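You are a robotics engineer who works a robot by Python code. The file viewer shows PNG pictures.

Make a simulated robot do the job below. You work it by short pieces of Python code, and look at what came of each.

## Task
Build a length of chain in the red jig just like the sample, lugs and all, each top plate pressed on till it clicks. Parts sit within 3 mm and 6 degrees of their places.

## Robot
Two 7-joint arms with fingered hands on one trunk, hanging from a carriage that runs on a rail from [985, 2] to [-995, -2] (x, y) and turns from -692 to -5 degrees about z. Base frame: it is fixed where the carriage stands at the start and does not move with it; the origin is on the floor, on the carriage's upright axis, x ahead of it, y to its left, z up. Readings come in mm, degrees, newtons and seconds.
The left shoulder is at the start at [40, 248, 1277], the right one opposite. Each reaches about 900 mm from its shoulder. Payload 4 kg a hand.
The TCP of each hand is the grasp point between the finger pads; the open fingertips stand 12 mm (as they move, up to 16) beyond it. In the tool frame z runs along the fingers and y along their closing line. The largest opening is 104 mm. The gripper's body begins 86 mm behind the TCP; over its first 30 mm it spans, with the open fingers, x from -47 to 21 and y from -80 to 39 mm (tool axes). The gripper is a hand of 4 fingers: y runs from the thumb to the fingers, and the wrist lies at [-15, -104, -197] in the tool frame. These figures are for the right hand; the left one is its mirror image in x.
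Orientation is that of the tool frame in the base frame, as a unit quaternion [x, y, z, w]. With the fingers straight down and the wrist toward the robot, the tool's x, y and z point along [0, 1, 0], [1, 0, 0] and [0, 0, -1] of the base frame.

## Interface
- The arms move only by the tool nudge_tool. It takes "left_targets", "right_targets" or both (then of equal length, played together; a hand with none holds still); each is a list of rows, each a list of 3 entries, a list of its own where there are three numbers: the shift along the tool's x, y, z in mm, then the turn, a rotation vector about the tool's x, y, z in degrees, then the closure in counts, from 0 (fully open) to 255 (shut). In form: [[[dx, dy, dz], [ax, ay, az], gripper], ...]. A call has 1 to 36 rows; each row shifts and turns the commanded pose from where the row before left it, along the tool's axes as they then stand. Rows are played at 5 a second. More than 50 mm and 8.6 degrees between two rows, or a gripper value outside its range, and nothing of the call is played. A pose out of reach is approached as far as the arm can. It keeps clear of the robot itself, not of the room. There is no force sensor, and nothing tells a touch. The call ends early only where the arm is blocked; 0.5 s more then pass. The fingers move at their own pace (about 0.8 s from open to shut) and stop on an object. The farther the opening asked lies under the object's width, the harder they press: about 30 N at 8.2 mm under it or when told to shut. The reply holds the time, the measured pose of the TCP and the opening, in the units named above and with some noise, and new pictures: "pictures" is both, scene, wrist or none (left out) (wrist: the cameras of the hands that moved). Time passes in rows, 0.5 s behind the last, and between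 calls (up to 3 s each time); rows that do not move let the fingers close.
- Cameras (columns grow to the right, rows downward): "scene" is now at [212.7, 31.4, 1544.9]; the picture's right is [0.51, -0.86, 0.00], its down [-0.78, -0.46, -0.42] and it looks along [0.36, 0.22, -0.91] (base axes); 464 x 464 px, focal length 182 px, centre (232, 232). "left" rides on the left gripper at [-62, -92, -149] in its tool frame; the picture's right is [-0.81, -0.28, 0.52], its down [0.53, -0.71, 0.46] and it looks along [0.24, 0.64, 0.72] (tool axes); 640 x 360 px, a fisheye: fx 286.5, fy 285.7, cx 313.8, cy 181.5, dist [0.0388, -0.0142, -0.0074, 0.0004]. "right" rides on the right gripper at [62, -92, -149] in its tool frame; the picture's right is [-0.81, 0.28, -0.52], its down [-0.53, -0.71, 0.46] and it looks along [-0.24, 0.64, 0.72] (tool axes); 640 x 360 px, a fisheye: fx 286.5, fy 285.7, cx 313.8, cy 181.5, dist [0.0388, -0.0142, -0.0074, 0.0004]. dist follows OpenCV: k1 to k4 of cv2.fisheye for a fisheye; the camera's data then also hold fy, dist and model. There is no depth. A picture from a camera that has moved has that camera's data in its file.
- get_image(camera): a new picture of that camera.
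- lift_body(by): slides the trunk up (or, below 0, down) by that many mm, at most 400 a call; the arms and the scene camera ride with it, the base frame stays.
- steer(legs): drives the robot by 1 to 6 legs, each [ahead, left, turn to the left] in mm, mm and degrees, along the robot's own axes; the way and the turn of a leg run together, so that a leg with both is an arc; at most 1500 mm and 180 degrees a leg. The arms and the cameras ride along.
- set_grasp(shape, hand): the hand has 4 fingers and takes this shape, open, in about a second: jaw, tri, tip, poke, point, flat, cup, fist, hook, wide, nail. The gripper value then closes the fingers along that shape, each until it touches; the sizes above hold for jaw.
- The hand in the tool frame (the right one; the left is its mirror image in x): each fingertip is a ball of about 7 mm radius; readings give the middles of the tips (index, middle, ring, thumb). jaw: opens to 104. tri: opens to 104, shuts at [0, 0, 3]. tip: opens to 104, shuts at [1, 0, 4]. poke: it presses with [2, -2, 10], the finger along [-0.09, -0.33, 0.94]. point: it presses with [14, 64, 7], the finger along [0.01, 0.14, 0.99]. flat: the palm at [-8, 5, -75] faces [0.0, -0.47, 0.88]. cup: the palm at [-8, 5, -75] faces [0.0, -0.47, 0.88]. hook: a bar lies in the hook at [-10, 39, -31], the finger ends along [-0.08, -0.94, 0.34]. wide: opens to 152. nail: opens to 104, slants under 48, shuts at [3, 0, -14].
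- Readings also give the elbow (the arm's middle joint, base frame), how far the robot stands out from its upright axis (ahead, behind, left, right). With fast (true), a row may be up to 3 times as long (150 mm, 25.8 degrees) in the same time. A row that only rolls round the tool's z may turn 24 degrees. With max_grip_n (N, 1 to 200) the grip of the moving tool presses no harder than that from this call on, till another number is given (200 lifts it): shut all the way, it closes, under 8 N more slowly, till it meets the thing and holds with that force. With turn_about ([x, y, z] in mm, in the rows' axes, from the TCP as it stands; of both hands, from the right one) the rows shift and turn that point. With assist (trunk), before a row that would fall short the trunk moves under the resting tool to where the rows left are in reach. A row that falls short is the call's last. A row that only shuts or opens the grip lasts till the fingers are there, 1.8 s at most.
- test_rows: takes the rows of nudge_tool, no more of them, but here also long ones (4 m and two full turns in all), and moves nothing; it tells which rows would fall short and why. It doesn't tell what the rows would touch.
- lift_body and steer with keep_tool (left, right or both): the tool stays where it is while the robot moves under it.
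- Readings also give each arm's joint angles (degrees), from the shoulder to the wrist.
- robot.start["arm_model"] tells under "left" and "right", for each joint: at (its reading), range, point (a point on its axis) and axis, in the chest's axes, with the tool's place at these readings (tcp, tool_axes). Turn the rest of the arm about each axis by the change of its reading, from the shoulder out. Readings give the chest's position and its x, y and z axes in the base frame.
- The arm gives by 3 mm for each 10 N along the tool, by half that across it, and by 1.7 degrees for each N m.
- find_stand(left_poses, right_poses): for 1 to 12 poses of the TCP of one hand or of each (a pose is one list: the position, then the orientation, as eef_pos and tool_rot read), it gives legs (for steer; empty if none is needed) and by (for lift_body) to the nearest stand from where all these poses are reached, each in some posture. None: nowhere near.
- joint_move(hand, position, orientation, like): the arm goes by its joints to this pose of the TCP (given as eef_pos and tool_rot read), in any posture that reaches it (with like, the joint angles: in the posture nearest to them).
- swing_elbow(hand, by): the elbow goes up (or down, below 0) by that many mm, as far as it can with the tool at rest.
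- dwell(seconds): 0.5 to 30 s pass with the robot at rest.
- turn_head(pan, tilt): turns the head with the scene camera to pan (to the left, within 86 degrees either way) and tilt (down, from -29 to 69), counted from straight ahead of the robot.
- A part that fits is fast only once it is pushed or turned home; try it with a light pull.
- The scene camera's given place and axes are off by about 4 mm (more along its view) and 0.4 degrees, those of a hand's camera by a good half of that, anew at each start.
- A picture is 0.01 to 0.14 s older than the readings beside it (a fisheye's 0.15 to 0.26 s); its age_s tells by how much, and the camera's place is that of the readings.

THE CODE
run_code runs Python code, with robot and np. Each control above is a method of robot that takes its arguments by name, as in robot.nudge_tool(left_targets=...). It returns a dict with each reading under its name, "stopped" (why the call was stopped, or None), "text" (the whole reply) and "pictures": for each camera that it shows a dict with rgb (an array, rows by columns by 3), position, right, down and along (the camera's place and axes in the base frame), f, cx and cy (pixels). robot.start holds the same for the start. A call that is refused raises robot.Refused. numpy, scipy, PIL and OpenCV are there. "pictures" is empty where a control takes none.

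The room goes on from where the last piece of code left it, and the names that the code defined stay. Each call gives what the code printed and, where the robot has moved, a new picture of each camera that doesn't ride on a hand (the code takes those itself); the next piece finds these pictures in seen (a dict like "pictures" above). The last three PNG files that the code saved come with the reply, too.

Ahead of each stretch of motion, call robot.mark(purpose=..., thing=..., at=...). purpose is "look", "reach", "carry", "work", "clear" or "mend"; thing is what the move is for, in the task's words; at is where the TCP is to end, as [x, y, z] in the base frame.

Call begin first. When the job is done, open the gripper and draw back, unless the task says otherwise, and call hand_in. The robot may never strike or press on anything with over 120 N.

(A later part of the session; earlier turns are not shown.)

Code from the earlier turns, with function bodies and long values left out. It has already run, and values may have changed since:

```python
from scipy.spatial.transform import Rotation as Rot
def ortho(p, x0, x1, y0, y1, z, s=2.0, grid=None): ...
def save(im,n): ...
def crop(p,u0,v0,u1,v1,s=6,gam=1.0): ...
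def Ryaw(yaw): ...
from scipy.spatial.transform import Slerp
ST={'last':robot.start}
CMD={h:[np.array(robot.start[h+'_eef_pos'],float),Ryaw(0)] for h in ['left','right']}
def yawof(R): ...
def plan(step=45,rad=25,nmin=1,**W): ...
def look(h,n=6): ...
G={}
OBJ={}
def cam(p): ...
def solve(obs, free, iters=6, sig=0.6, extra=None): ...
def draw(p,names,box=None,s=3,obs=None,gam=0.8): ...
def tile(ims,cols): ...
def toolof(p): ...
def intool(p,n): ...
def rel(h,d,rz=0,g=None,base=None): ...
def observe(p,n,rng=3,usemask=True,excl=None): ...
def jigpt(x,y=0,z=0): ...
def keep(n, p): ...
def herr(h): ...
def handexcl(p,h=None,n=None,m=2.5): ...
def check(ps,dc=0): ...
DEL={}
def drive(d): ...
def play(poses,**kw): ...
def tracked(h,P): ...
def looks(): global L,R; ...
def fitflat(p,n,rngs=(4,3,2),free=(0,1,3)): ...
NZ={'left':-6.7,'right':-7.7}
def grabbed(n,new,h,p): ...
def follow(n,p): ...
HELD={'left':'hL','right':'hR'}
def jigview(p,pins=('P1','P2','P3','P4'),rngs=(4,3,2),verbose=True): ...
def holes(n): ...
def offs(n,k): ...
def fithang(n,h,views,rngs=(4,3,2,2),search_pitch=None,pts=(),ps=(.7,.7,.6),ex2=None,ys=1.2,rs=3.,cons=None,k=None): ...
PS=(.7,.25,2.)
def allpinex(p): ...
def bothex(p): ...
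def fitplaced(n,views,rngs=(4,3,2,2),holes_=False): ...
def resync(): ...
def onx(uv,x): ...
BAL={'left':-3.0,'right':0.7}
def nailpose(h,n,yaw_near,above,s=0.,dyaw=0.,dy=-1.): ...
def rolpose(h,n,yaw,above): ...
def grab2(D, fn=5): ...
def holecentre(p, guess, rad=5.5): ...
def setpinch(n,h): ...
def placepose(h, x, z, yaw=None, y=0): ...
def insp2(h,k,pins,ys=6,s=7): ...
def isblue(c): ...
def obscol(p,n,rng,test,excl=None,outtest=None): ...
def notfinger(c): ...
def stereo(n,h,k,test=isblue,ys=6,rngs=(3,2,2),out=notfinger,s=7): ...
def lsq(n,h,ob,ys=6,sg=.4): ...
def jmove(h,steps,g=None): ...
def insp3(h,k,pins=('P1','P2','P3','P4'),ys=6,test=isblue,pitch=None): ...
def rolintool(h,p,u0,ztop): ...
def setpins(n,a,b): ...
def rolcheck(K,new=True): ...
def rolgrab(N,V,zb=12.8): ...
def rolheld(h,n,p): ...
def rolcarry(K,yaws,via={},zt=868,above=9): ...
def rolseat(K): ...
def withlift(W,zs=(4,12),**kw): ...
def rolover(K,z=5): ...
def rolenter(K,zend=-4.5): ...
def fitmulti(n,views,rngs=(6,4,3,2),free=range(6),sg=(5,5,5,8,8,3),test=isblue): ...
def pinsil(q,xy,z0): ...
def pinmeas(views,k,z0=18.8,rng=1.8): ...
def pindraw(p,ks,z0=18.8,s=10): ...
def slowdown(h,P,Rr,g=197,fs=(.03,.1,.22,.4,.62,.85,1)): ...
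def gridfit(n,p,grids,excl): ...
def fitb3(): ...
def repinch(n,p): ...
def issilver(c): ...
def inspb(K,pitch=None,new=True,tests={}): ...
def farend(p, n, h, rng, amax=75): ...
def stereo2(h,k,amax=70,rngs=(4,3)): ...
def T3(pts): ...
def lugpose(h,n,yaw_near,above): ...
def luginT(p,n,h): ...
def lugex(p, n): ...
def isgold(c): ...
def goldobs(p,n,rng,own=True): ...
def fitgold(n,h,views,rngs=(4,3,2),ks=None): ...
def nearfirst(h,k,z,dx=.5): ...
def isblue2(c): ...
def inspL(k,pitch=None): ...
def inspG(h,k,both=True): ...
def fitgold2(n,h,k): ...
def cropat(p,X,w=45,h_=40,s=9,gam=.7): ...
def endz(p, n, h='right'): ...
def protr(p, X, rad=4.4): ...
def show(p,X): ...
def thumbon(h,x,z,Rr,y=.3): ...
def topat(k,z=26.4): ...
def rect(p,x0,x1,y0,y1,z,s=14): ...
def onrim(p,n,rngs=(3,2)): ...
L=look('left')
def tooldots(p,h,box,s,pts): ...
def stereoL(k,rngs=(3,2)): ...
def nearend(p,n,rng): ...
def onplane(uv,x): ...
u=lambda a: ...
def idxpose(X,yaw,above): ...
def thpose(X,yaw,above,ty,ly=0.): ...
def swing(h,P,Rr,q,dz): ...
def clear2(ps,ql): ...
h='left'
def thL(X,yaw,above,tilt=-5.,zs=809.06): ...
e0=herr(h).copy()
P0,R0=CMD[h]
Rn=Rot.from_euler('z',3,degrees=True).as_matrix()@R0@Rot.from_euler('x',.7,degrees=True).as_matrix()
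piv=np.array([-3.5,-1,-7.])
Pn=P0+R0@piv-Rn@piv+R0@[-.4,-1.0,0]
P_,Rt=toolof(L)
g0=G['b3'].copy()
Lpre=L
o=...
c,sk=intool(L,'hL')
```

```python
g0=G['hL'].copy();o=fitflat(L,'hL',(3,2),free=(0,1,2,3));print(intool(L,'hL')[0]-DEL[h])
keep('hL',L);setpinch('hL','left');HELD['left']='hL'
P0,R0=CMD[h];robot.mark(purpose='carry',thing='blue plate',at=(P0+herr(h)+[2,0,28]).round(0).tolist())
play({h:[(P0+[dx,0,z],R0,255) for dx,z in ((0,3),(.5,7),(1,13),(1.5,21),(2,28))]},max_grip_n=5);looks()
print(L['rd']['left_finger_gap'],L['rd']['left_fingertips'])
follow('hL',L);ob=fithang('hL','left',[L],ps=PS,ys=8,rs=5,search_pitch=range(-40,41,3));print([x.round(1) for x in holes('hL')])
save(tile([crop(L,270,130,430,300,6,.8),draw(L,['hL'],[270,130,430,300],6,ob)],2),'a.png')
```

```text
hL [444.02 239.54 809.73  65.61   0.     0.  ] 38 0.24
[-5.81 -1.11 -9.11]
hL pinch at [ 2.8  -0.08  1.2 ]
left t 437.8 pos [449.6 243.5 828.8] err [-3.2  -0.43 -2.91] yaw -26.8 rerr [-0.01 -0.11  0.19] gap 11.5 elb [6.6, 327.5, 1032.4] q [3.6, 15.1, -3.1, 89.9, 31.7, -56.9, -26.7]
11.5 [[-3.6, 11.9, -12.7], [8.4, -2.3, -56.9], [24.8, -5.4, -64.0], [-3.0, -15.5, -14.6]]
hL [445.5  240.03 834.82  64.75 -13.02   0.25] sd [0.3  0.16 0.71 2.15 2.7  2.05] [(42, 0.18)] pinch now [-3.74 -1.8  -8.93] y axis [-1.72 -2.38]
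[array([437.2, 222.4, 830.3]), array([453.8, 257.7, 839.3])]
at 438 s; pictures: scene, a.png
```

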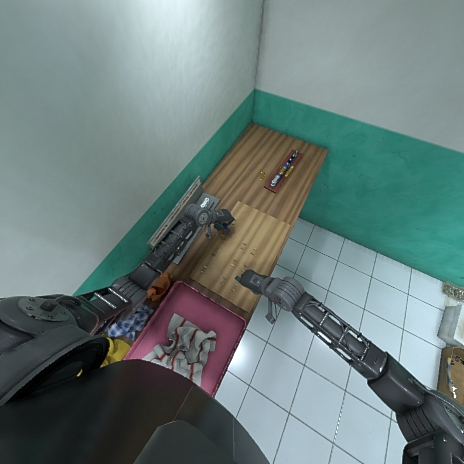

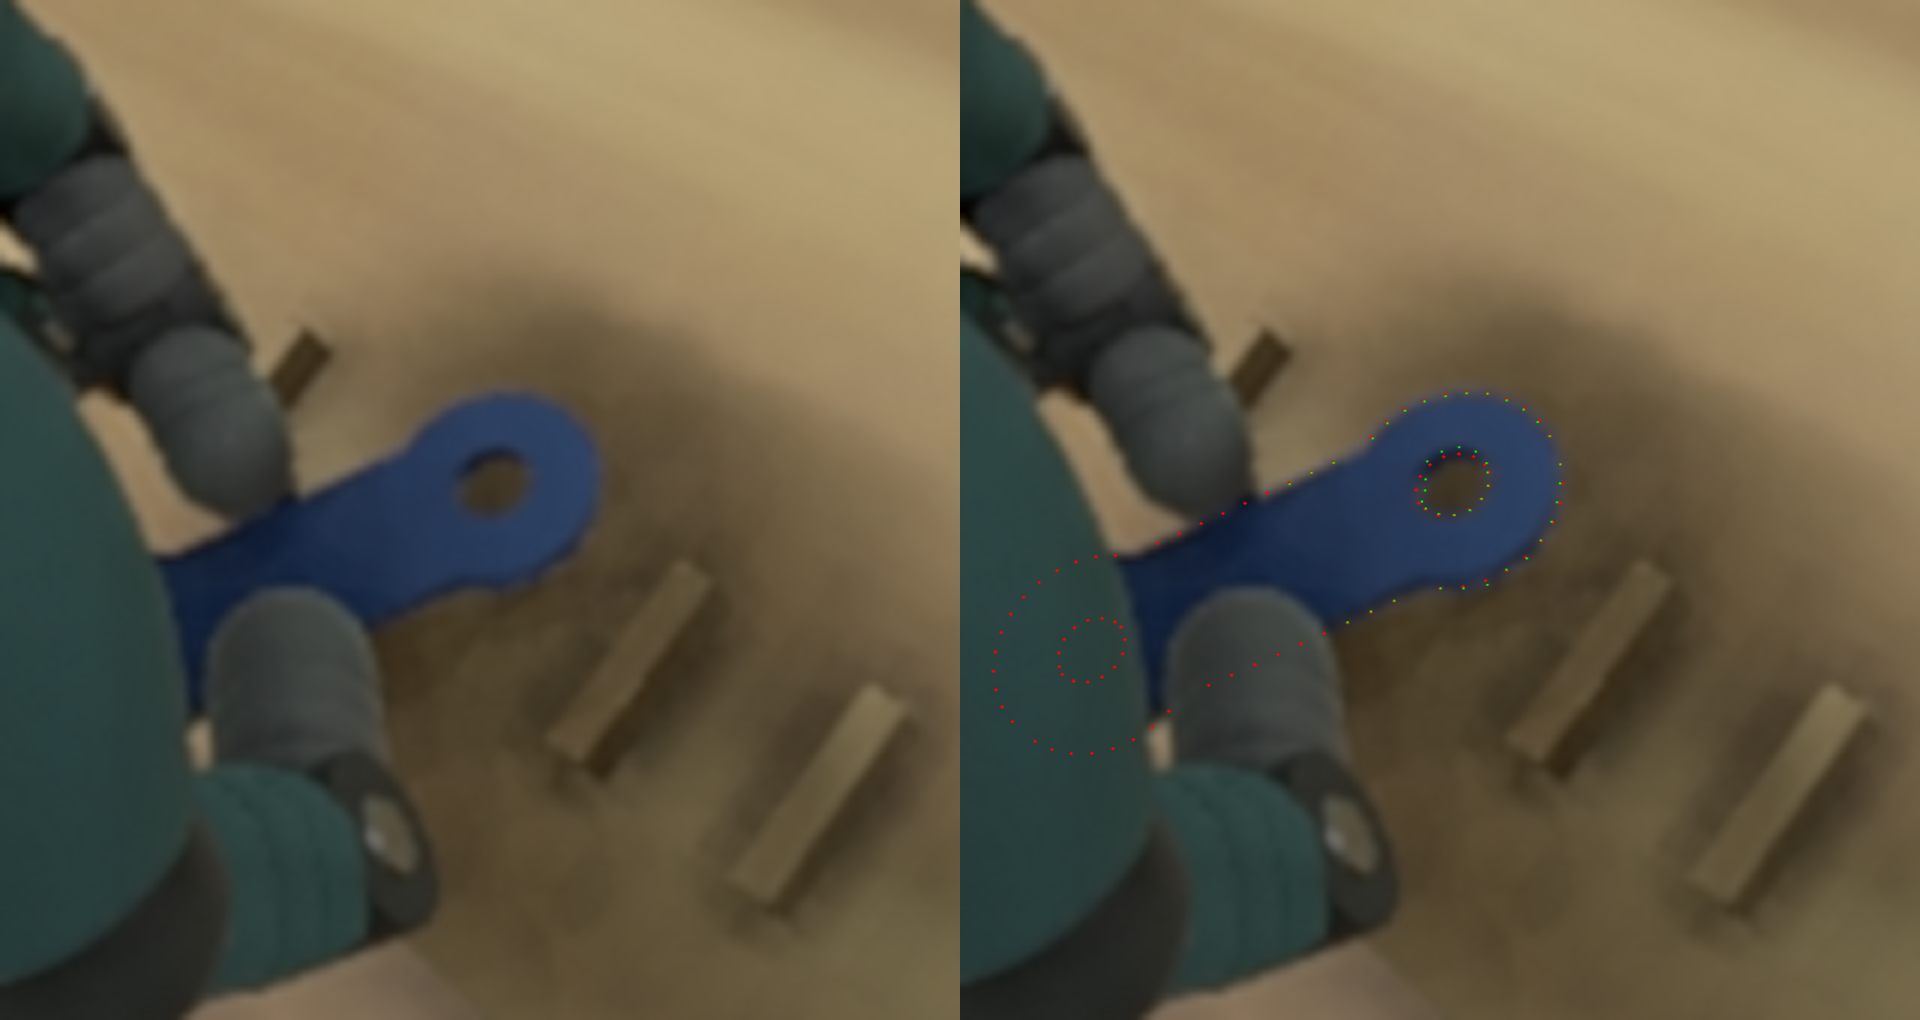

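```python
La=L;repinch('hL',L);looks();print(L['rd']['t'],L['rd']['left_finger_gap'],L['rd']['left_fingertips'])
follow('hL',L);ob=fithang('hL','left',[L],ps=PS,ys=8,rs=5,search_pitch=range(-50,11,3))
save(tile([crop(La,270,130,430,300,6,.8),draw(L,['hL'],[270,130,430,300],6,ob)],2),'a.png')
```

```text
438.8 11.5 [[-3.6, 11.9, -12.7], [8.4, -2.3, -56.9], [24.8, -5.4, -64.0], [-3.0, -15.5, -14.6]]
hL [445.52 240.02 834.7   64.93 -12.93  -0.35] sd [0.31 0.16 0.72 2.19 2.74 2.09] [(42, 0.2)] pinch now [-3.73 -1.79 -8.82] y axis [-1.77 -1.8 ]
at 439 s; pictures: scene, a.png
```

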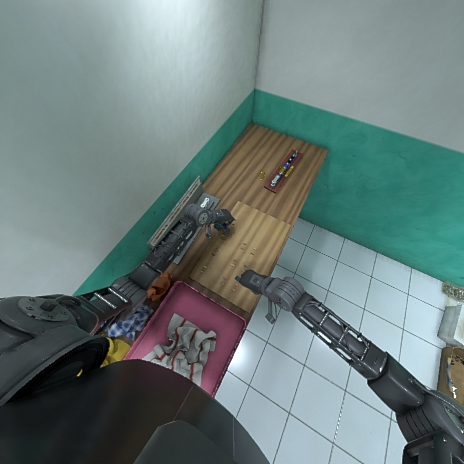

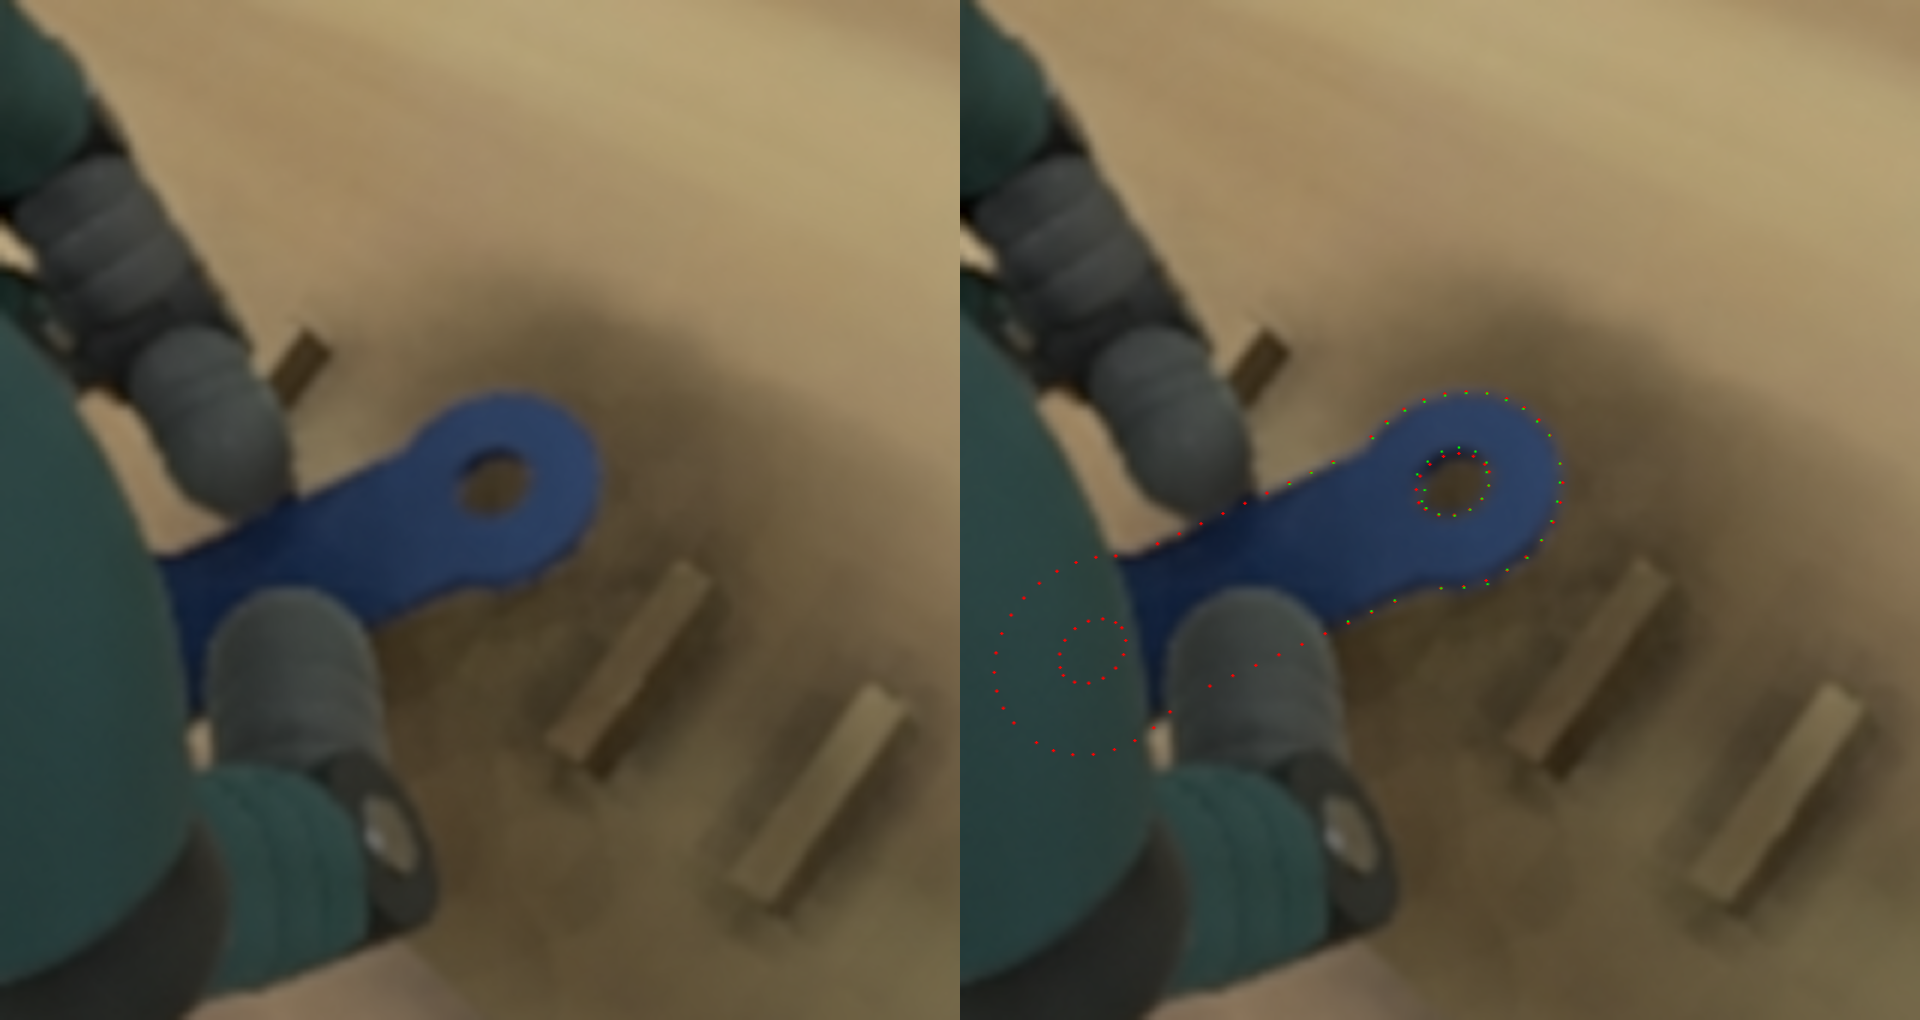

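```python
chest=np.array(ST['last']['chest position']);Dd=578.
P,Rr=placepose('left',80,63,y=.2);print(yawof(Rr));P=tracked('left',P)-[Dd,0,0]
P0,R0=CMD['left'];sl=Slerp([0,1],Rot.from_matrix([R0,Rr]))
Pr=jigpt(-100,0,54)-herr('right')-[Dd,0,0]
ps=plan(step=25,rad=30,nmin=14,left=[(P0*.45+P*.55-[0,0,14],sl(.55).as_matrix(),255),(P,Rr,255)],right=[(Pr,Ryaw(84),197)])
check(ps);print(P,Pr)
```

```text
-96.52969137606259
left q [ 33.  12. -24.  63.  59. -86. -83.] elb [143.0, 305.0, 1094.0] max elbow y 336.0 ikerr 0.0
right q [ 47.  14. -87.  90.  53. -46.  -8.] elb [180.0, -294.0, 1127.0] max elbow y -294.0 ikerr 0.0
rows 14 clear [142. 135. 127. 120. 113. 106. 101.  95.  92.  89.  89.  89.  87.  85.]
every row is in reach
[458.52 122.22 873.63] [268.82 145.69 866.4 ]
at 439 s; pictures: scene
```

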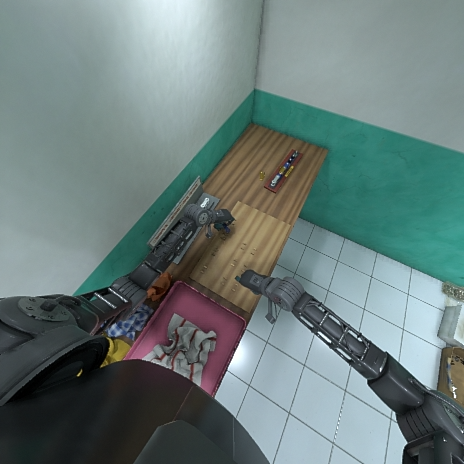

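```python
robot.mark(purpose='carry',thing='blue plate',at=(P+herr('left')+[Dd,0,0]).round(0).tolist())
play(ps,max_grip_n=5);L=look('left');print(L['rd']['left_finger_gap'],L['rd']['left_fingertips'])
if L['rd']['left_finger_gap']>9:
    follow('hL',L);ob=fithang('hL','left',[L],ps=PS,ys=8,rs=5,search_pitch=range(-60,11,3));print([x.round(1) for x in holes('hL')])
save(tile([crop(L,270,130,430,300,6,.8),draw(L,['hL'],[270,130,430,300],6,ob)],2),'a.png')
```

```text
left t 442.7 pos [454.7 120.7 870.4] err [-3.82 -1.52 -3.23] yaw -96.3 rerr [-0.15 -0.57  0.22] gap 0.0 elb [141.1, 315.7, 1087.5] q [30.7, 15.6, -24.9, 67.3, 61.6, -83.6, -80.7]
right t 442.7 pos [270.1 141.7 868.5] err [ 1.28 -3.99  2.1 ] yaw 84.7 rerr [ 0.45 -0.25  0.73] gap 24.1 elb [172.8, -299.1, 1128.5] q [46.9, 12.7, -87.2, 89.7, 54.3, -46.2, -10.9]
0.0 [[-4.0, 2.9, -12.4], [9.2, -4.0, -56.1], [25.0, -6.7, -63.3], [-3.3, -8.2, -15.0]]
at 443 s; pictures: scene, a.png
```

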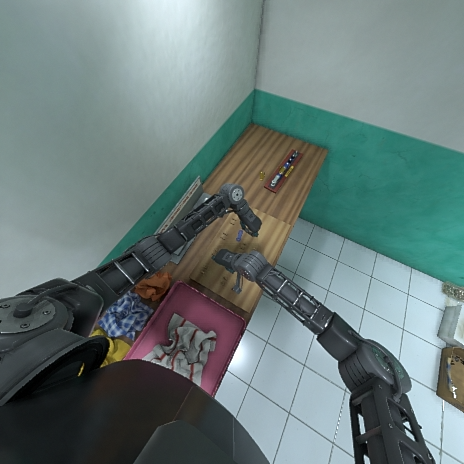

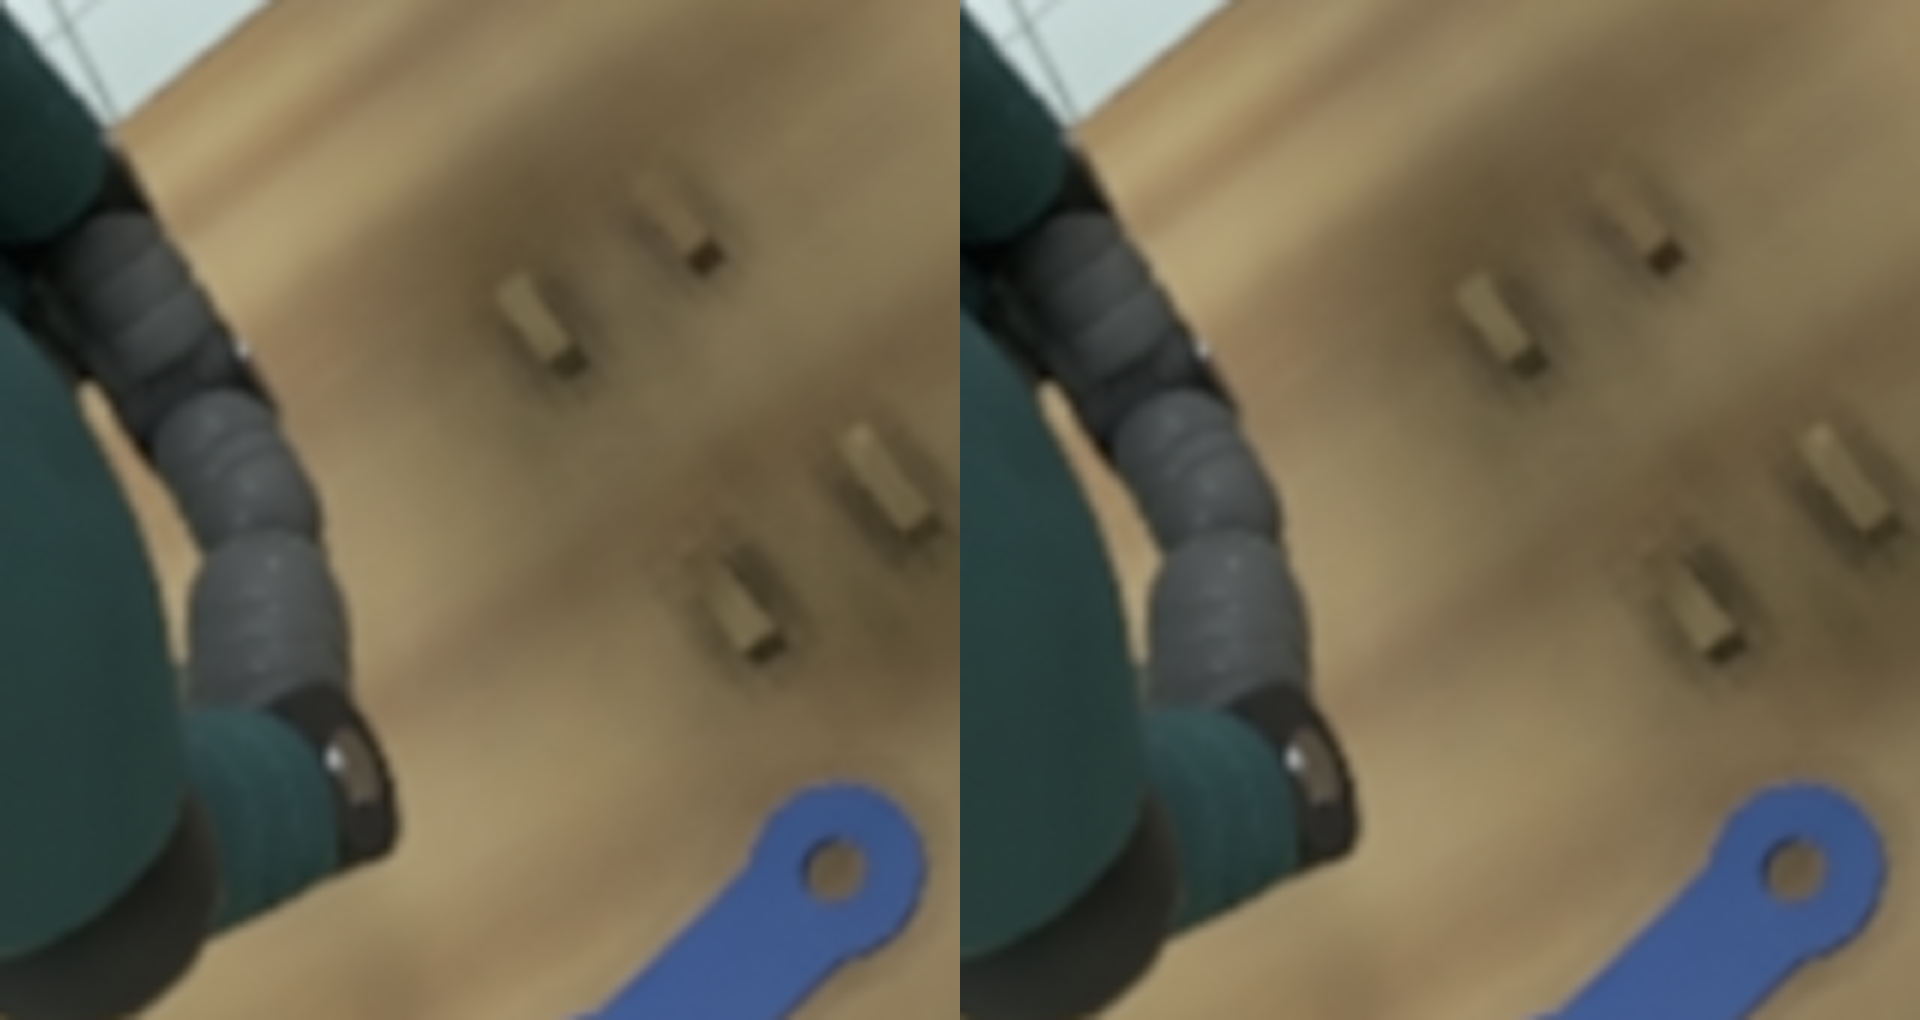

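```python
HELD['left']=None;R=look('right')
save(tile([ortho(cam(L),340,540,80,280,809,4.5,10),ortho(cam(R),340,540,80,280,809,4.5,10)],2),'a.png');save(tile([crop(L,0,0,640,360,1.5,.8),crop(R,0,0,640,360,1.5,.8)],2),'b.png')
```

```text
at 443 s; pictures: a.png, b.png
```

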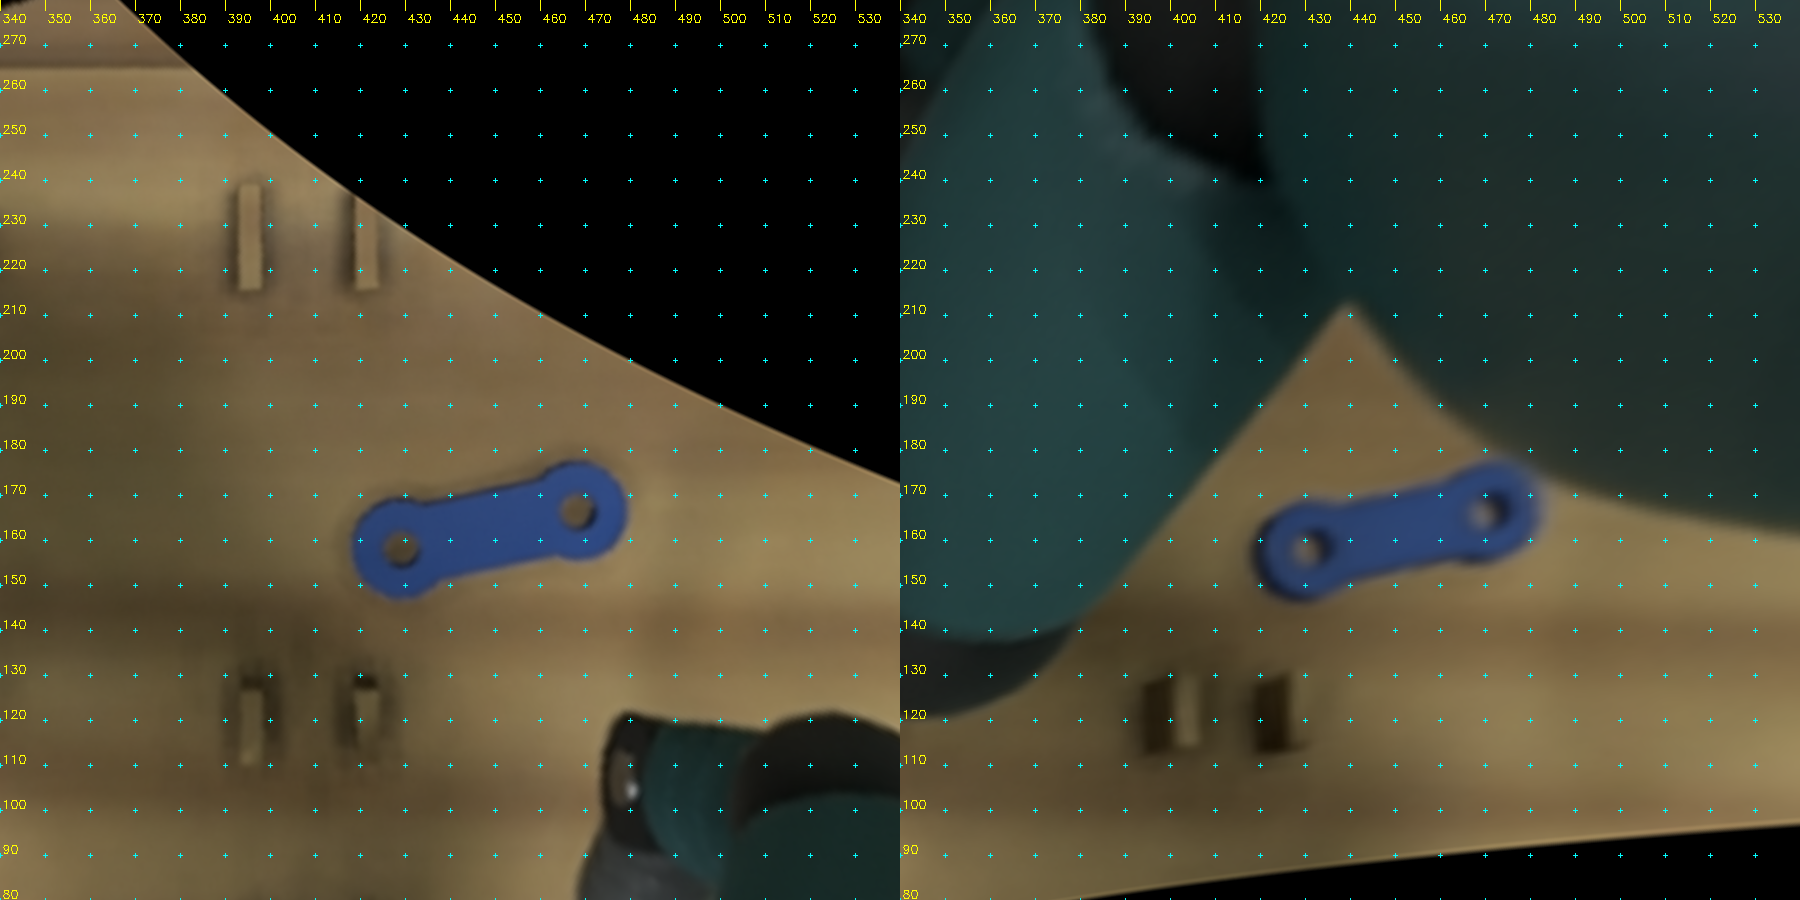

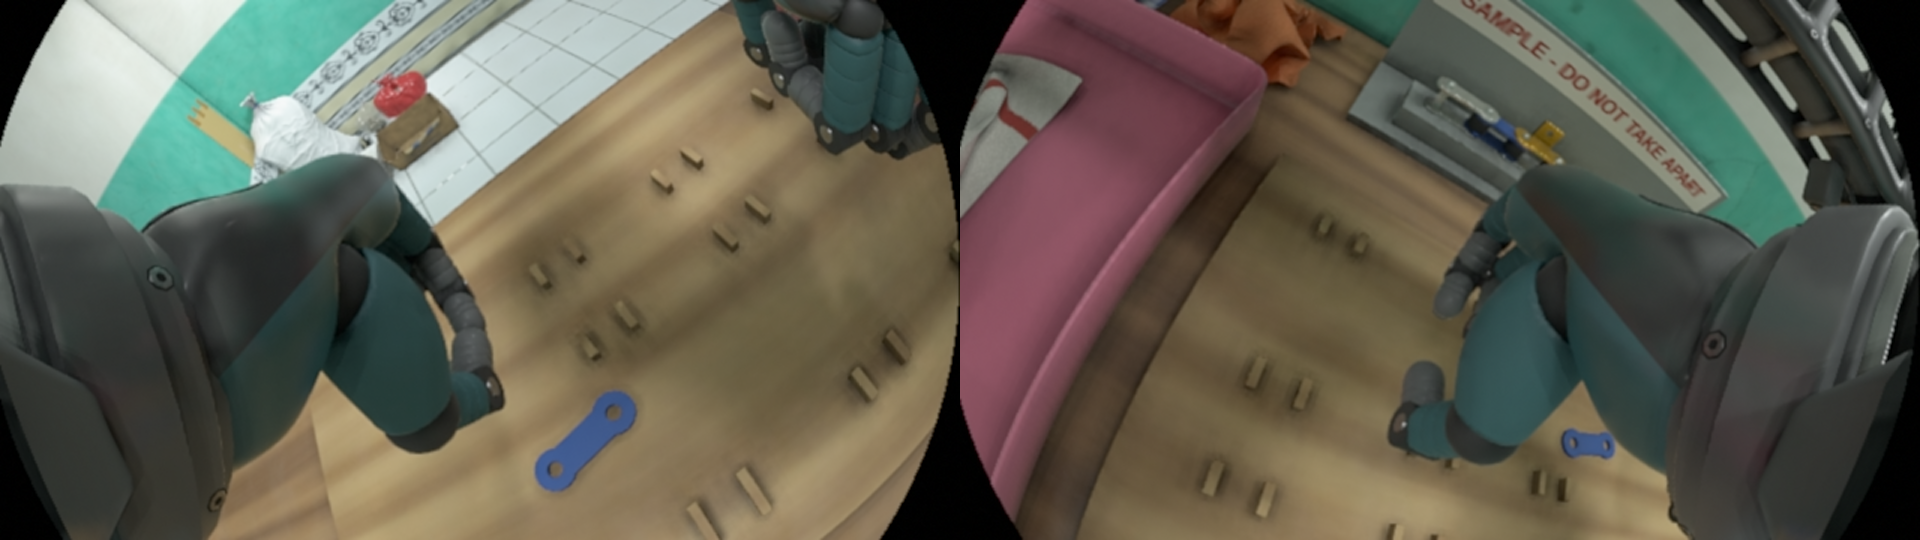

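```python
G['b3'][:4]=[448.3,162.3,0,13];o=fitflat(L,'b3',(5,3,2))
def nailtilt(h,n,yaw,above,tilt=-2.,dyaw=0,bal=None):
    P,Rr=nailpose(h,n,yaw,above,dyaw=dyaw);piv=np.array([BAL[h],-1,NZ[h]]);Rn=Rr@Rot.from_euler('x',tilt,degrees=True).as_matrix();return P+Rr@piv-Rn@piv,Rn
P,Rr=nailtilt(h,'b3',-80,7);P=tracked(h,P);print(yawof(Rr))
P0,R0=CMD[h];sl=Slerp([0,1],Rot.from_matrix([R0,Rr]))
rows=[(P0+(P-P0)*[a,a,b],sl(a).as_matrix(),197) for a,b in ((.25,.08),(.55,.25),(.82,.47),(.96,.7),(1,.88),(1,1))]
check({h:rows})
robot.mark(purpose='mend',thing='blue plate',at=(P+herr(h)).round(0).tolist())
play({h:rows},max_grip_n=5);looks()
def balance(p,n,h):
    g0=G[n].copy();o=fitflat(p,n,(5,3,2));a=intool(p,n);g1=G[n].copy();fitflat(p,n,(3,2),free=(0,1,2,3));b=intool(p,n);G[n][:]=g1
    print('fixed z',a[0]-DEL[h],'free z',b[0]-DEL[h],'skew',round(a[1],1),p['rd'][h+'_finger_gap'],p['rd'][h+'_fingertips'],'herr',herr(h));return o
o=balance(L,'b3',h);save(draw(L,['b3'],[270,130,430,300],6,[o]),'a.png')
```

```text
b3 [448.37 162.84   0.    12.04   0.     0.  ] 90 0.16
-77.95815098428551
left q [ 25.  15. -20.  63.  60. -71. -76.] elb [104.0, 325.0, 1073.0] max elbow y 329.0 ikerr 0.0
right q [ 46.  14. -87.  90.  53. -47.  -8.] elb [178.0, -294.0, 1125.0] max elbow y -294.0 ikerr 0.0
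rows 6 clear [85. 77. 69. 64. 62. 61.]
every row is in reach
left t 444.4 pos [451.9 160.9 810.1] err [-3.47 -2.01 -3.12] yaw -77.8 rerr [-0.02 -0.48  0.14] gap 24.1 elb [99.3, 329.0, 1066.1] q [22.2, 17.3, -18.8, 66.8, 60.3, -70.5, -75.3]
b3 [449.5  162.67   0.    12.16   0.     0.  ] 50 0.19
b3 [448.71 164.01   2.16  12.27   0.     0.  ] 49 0.21
fixed z [-2.75 -1.82  1.27] free z [-3.22 -3.2  -0.95] skew -0.0 24.1 [[-2.5, 20.7, -13.8], [9.9, -4.8, -46.0], [25.0, -7.4, -54.7], [-1.1, -19.1, -15.4]] herr [-2.07 -1.84 -2.74]
at 445 s; pictures: scene, a.png
```

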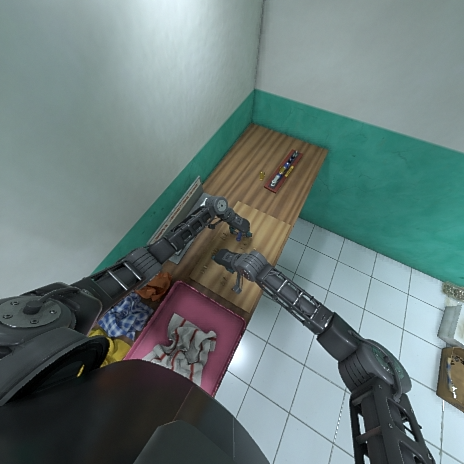

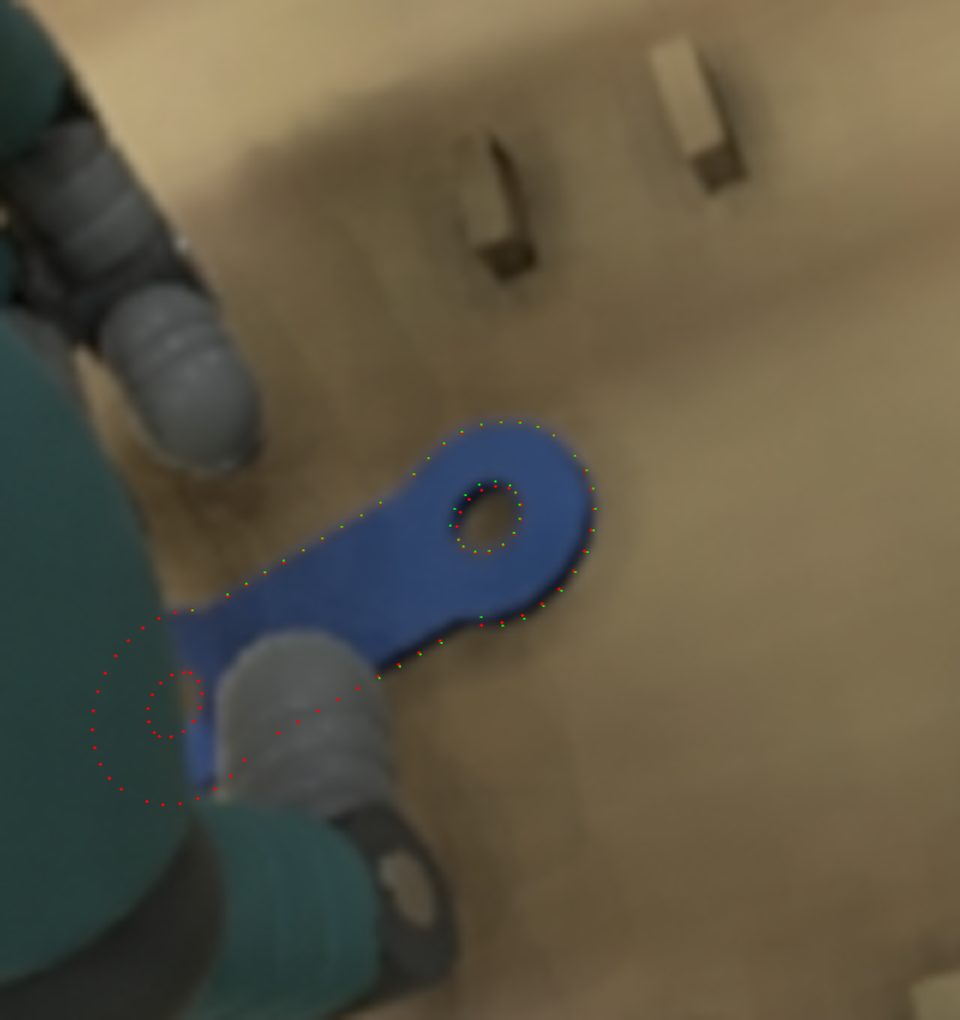

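```python
Lpre=L
grab2({'left':([-.4,-1.3,7.4],2.0)})
G['b3'][:2]=G['b3'][:2];o=balance(L,'b3',h)
save(tile([crop(Lpre,270,130,430,300,6,.8),draw(L,['b3'],[270,130,430,300],6,[o])],2),'a.png')
```

```text
left t 446.4 pos [452.7 162.3 801.5] err [-2.08 -1.47 -2.28] yaw -77.8 rerr [-0.02 -0.48  0.14] gap 13.9 elb [99.7, 326.6, 1067.2] q [22.3, 17.0, -18.9, 65.2, 60.5, -69.6, -76.5]
[(12.3, [[-4.2, 12.7, -12.9], [9.6, -3.1, -52.7], [25.2, -7.4, -61.1], [-2.7, -15.6, -15.1]])]
b3 [448.09 162.85   0.    11.5    0.     0.  ] 40 0.27
b3 [446.91 165.02   3.01  11.76   0.     0.  ] 40 0.23
fixed z [-2.95 -0.04 -7.85] free z [ -3.63  -2.29 -10.96] skew 0.7 12.3 [[-4.2, 12.7, -12.9], [9.6, -3.1, -52.7], [25.2, -7.4, -61.1], [-2.7, -15.6, -15.1]] herr [-2.91 -1.08 -2.49]
at 447 s; pictures: scene, a.png
```

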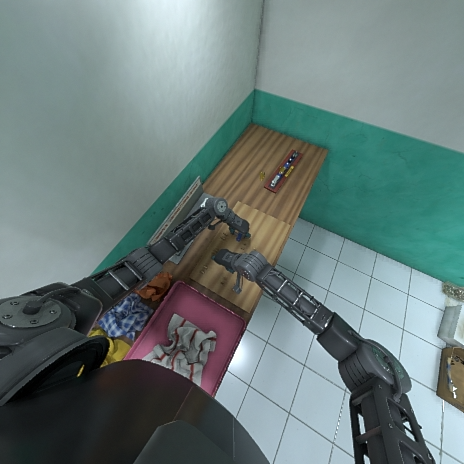

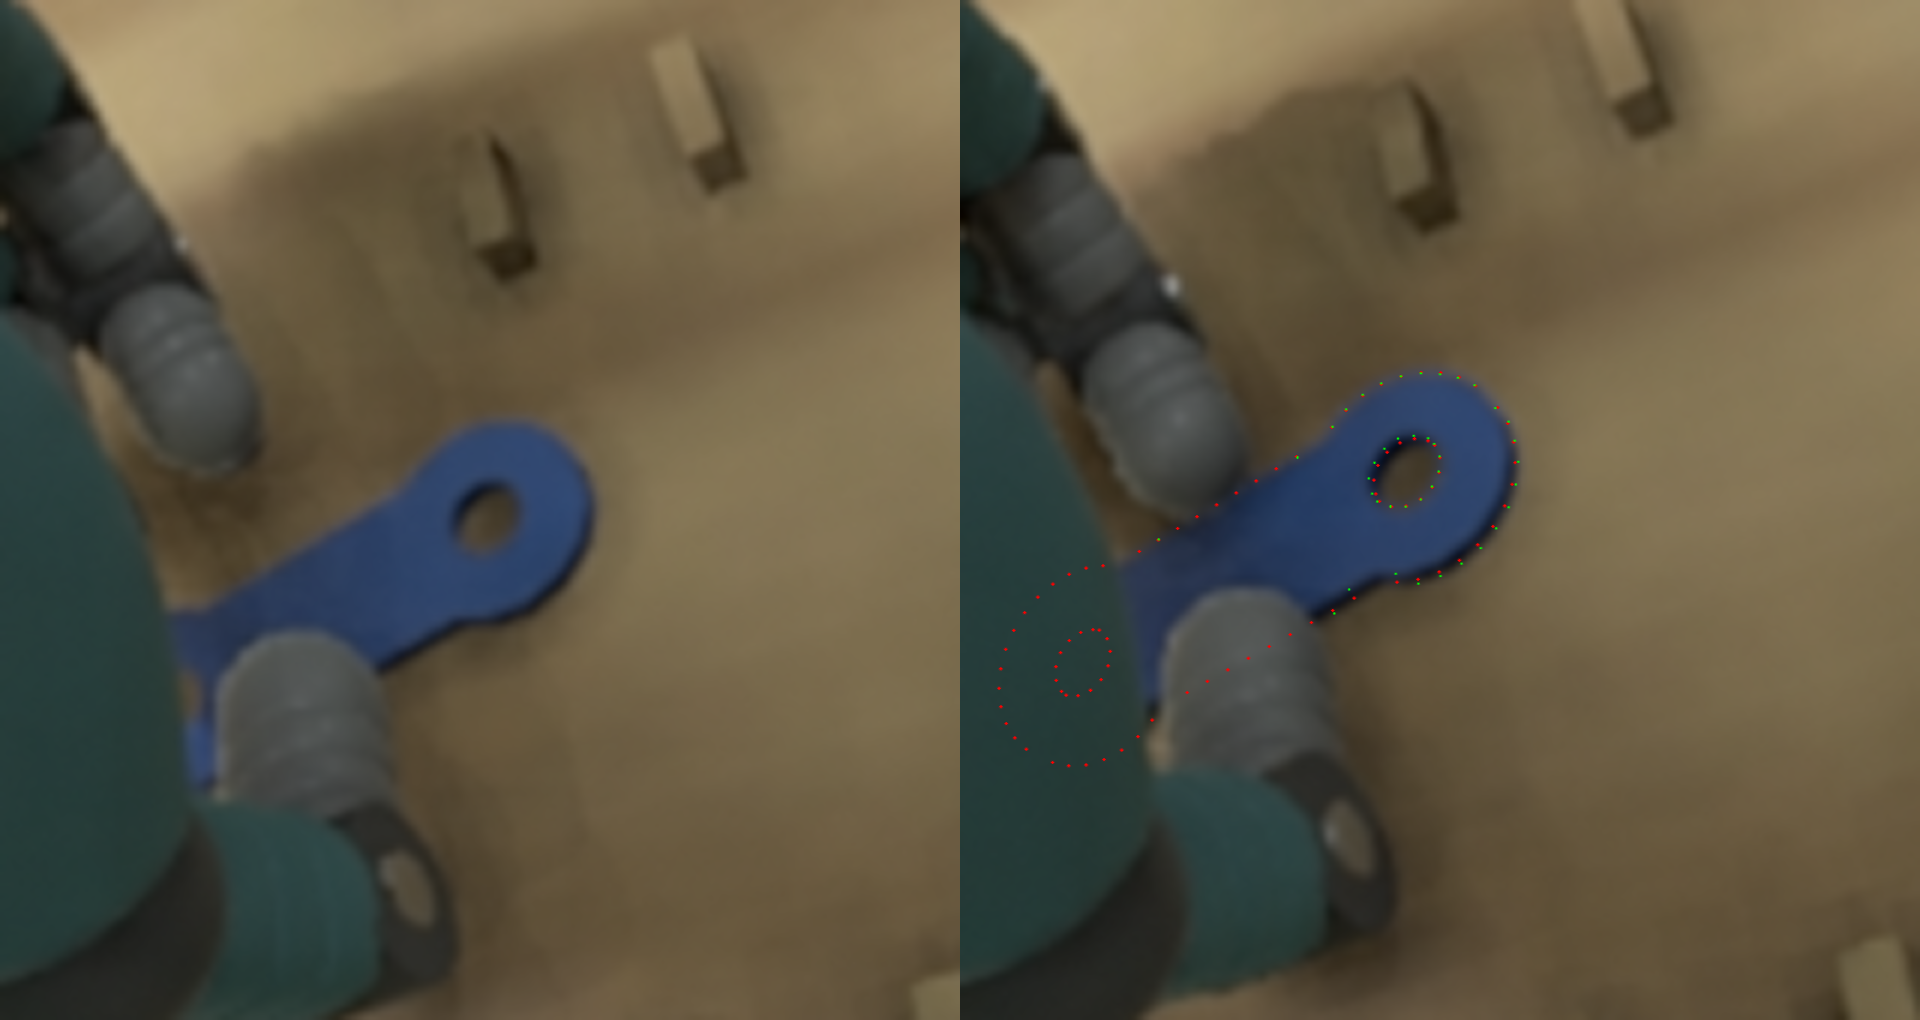

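```python
grabbed('b3','hL','left',L);c,Ro=OBJ['hL']['tool'];OBJ['hL']['tool']=(c+[-.3,-1,-1.2],Ro);follow('hL',L);setpinch('hL','left');HELD['left']='hL'
P,Rr=placepose('left',80,57,y=.2);print(yawof(Rr));Rn=Rr@Rot.from_euler('x',-2,degrees=True).as_matrix();P=tracked('left',P)-[Dd,0,0];Rr=Rn
ps=withlift({'left':[(CMD[h][0]+[0,-2,26],CMD[h][1],255),(P,Rr,255)]},zs=(3,8,15),step=16,rad=15);check(ps)
robot.mark(purpose='carry',thing='blue plate',at=(P+herr('left')+[Dd,0,0]).round(0).tolist())
play(ps,max_grip_n=5);L=look('left');print(L['rd']['left_finger_gap'],L['rd']['left_fingertips'])
if L['rd']['left_finger_gap']>9:
    follow('hL',L);ob=fithang('hL','left',[L],ps=PS,ys=8,rs=5,search_pitch=range(-40,41,3));print([x.round(1) for x in holes('hL')])
save(tile([crop(L,270,130,430,300,6,.8),draw(L,['hL'],[270,130,430,300],6,ob)],2),'a.png')
```

```text
hL pinch at [0.24 0.05 1.2 ]
-94.45475049784683
left q [ 32.  13. -25.  63.  62. -83. -83.] elb [138.0, 312.0, 1092.0] max elbow y 329.0 ikerr 0.0
right q [ 46.  14. -87.  90.  53. -47.  -8.] elb [178.0, -294.0, 1125.0] max elbow y -294.0 ikerr 0.0
rows 8 clear [60. 61. 62. 63. 68. 75. 81. 84.]
every row is in reach
left t 449.0 pos [453.4 125.1 861.5] err [-3.18  0.57 -2.65] yaw -94.5 rerr [-0.09 -0.53 -0.01] gap 11.4 elb [134.3, 319.0, 1087.4] q [29.6, 15.9, -23.8, 66.4, 63.2, -82.0, -81.6]
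11.4 [[-4.1, 11.8, -12.9], [9.3, -3.2, -56.9], [24.9, -5.0, -64.1], [-2.7, -15.6, -15.1]]
hL [450.92 126.97 867.55  -5.64 -10.11  -0.5 ] sd [0.23 0.27 0.61 2.17 2.89 1.99] [(41, 0.14)] pinch now [-3.61 -1.62 -8.17] y axis [ 1.33 -1.67]
[array([431.3, 128.9, 864. ]), array([470.5, 125. , 871.1])]
at 449 s; pictures: scene, a.png
```

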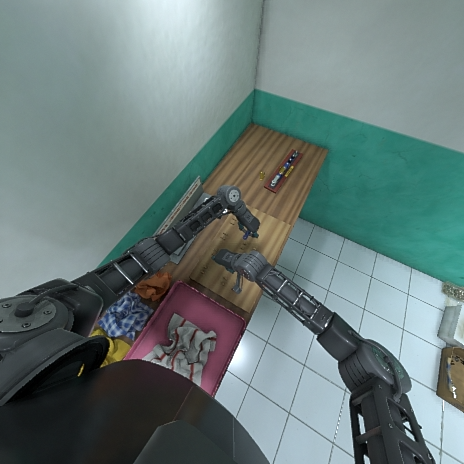

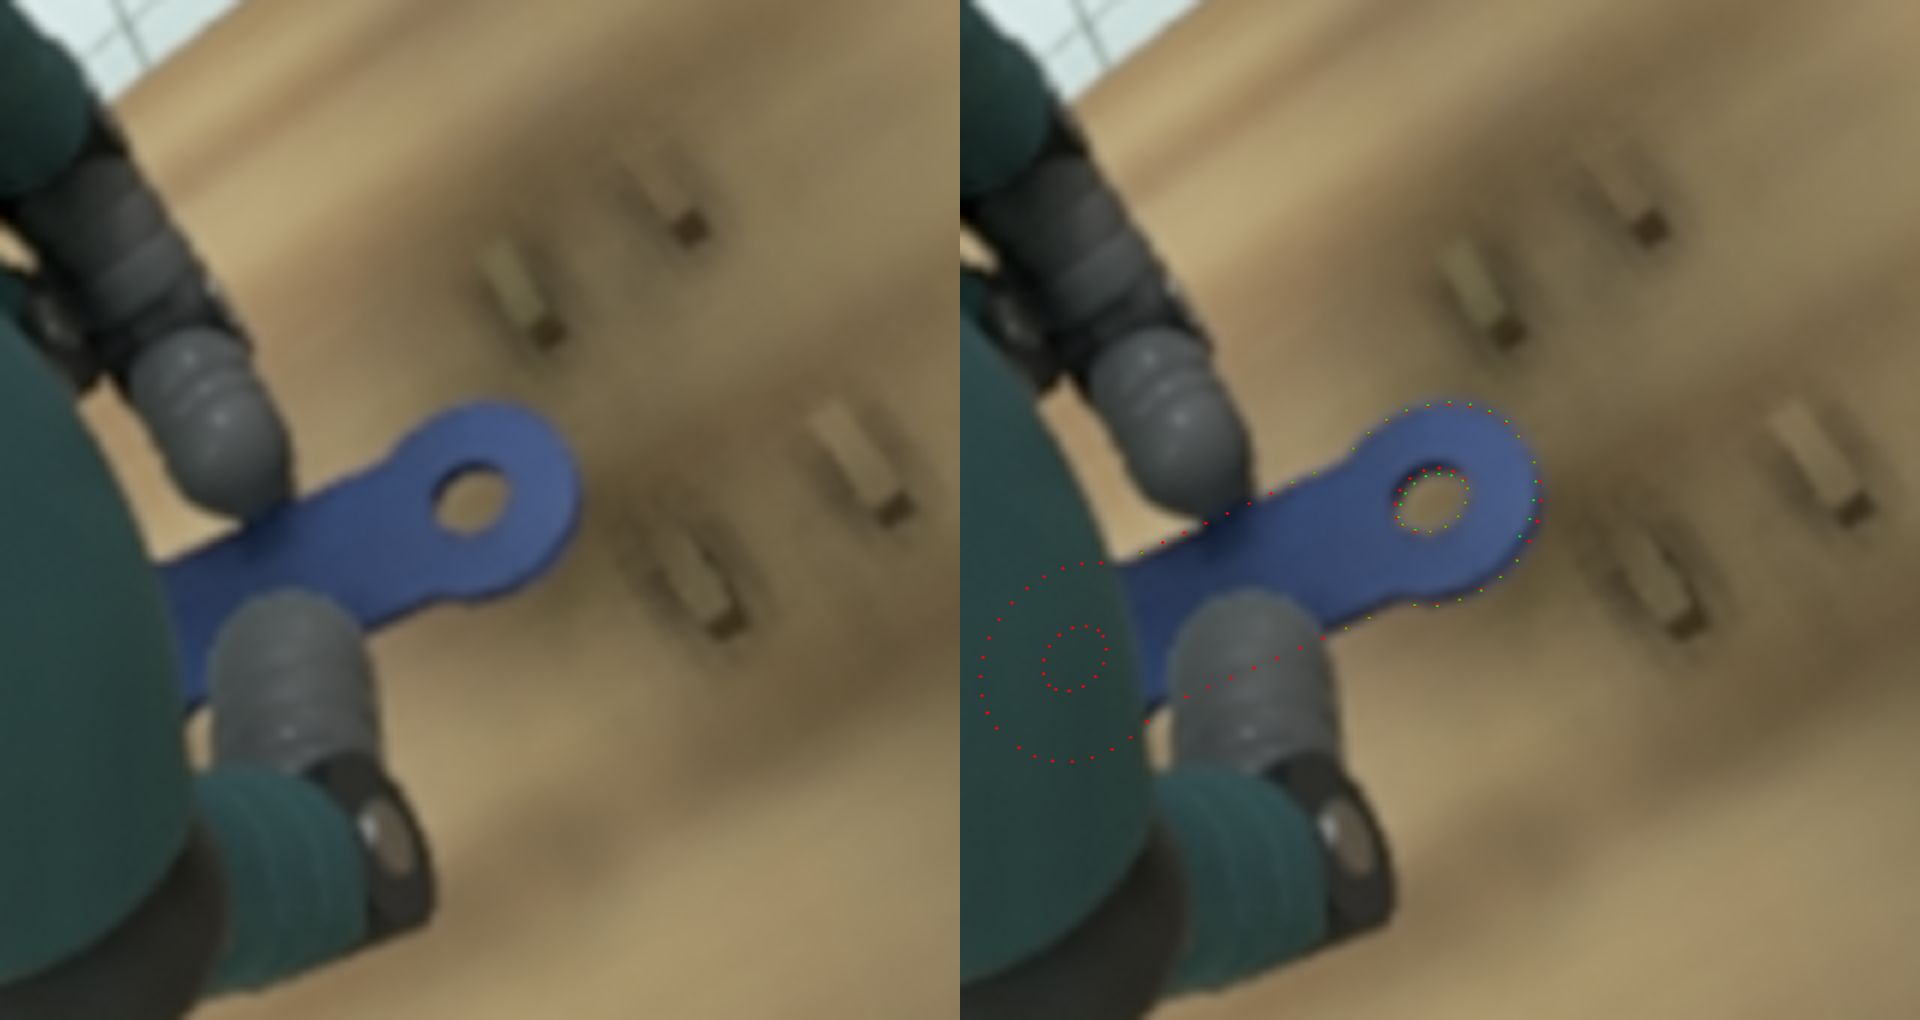

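```python
repinch('hL',L);drive(574);looks();print(L['rd']['left_finger_gap'])
for p in (L,R): jigview(p,('P4',) if p is L else ())
if L['rd']['left_finger_gap']>9:
    follow('hL',L);ob=fithang('hL','left',[L],ps=PS,ys=8,rs=5,search_pitch=range(-50,21,3));offs('hL',5)
save(tile([draw(L,['hL'],[270,110,470,310],4.5,ob),cropat(R,jigpt(70,0,35),75,75,6)],2),'a.png')
```

```text
chest [473.7, 0.4, 1346.4] [609.0, 94.0, 398.0, 351.0]
left t 452.6 pos [1021.3  128.5  861.6] err [-2.82  0.09 -2.55] yaw -94.1 rerr [-0.19 -0.41  0.05] gap 11.4 elb [699.6, 320.8, 1086.3] q [29.6, 15.9, -23.7, 66.4, 63.2, -82.0, -81.5]
right t 452.6 pos [837.1 145.1 867.3] err [ 0.84 -3.53  0.9 ] yaw 85.0 rerr [ 0.57 -0.14  0.67] gap 24.1 elb [741.1, -295.6, 1126.8] q [46.9, 12.6, -87.2, 89.7, 54.3, -46.2, -10.9]
11.4
v_left143 [-0.09 -1.09  0.7  -0.04 -0.03 -0.05] sd [0.42 0.38 0.43] {'jig': (62, 0.08)}
v_right148 [-0.91 -0.21 -0.81 -0.01 -0.01  0.16] sd [0.38 0.42 0.44] {'jig': (60, 0.09)}
hL [1018.56  129.67  868.84   -3.59  -12.36    1.06] sd [0.22 0.27 0.83 2.33 2.76 2.05] [(40, 0.12)] pinch now [-3.91 -1.58 -8.82] y axis [-0.66 -3.15]
hL holes minus pin tips [-9.3   2.89 23.06] [-10.88   4.01  31.62]
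at 453 s; pictures: scene, a.png
```

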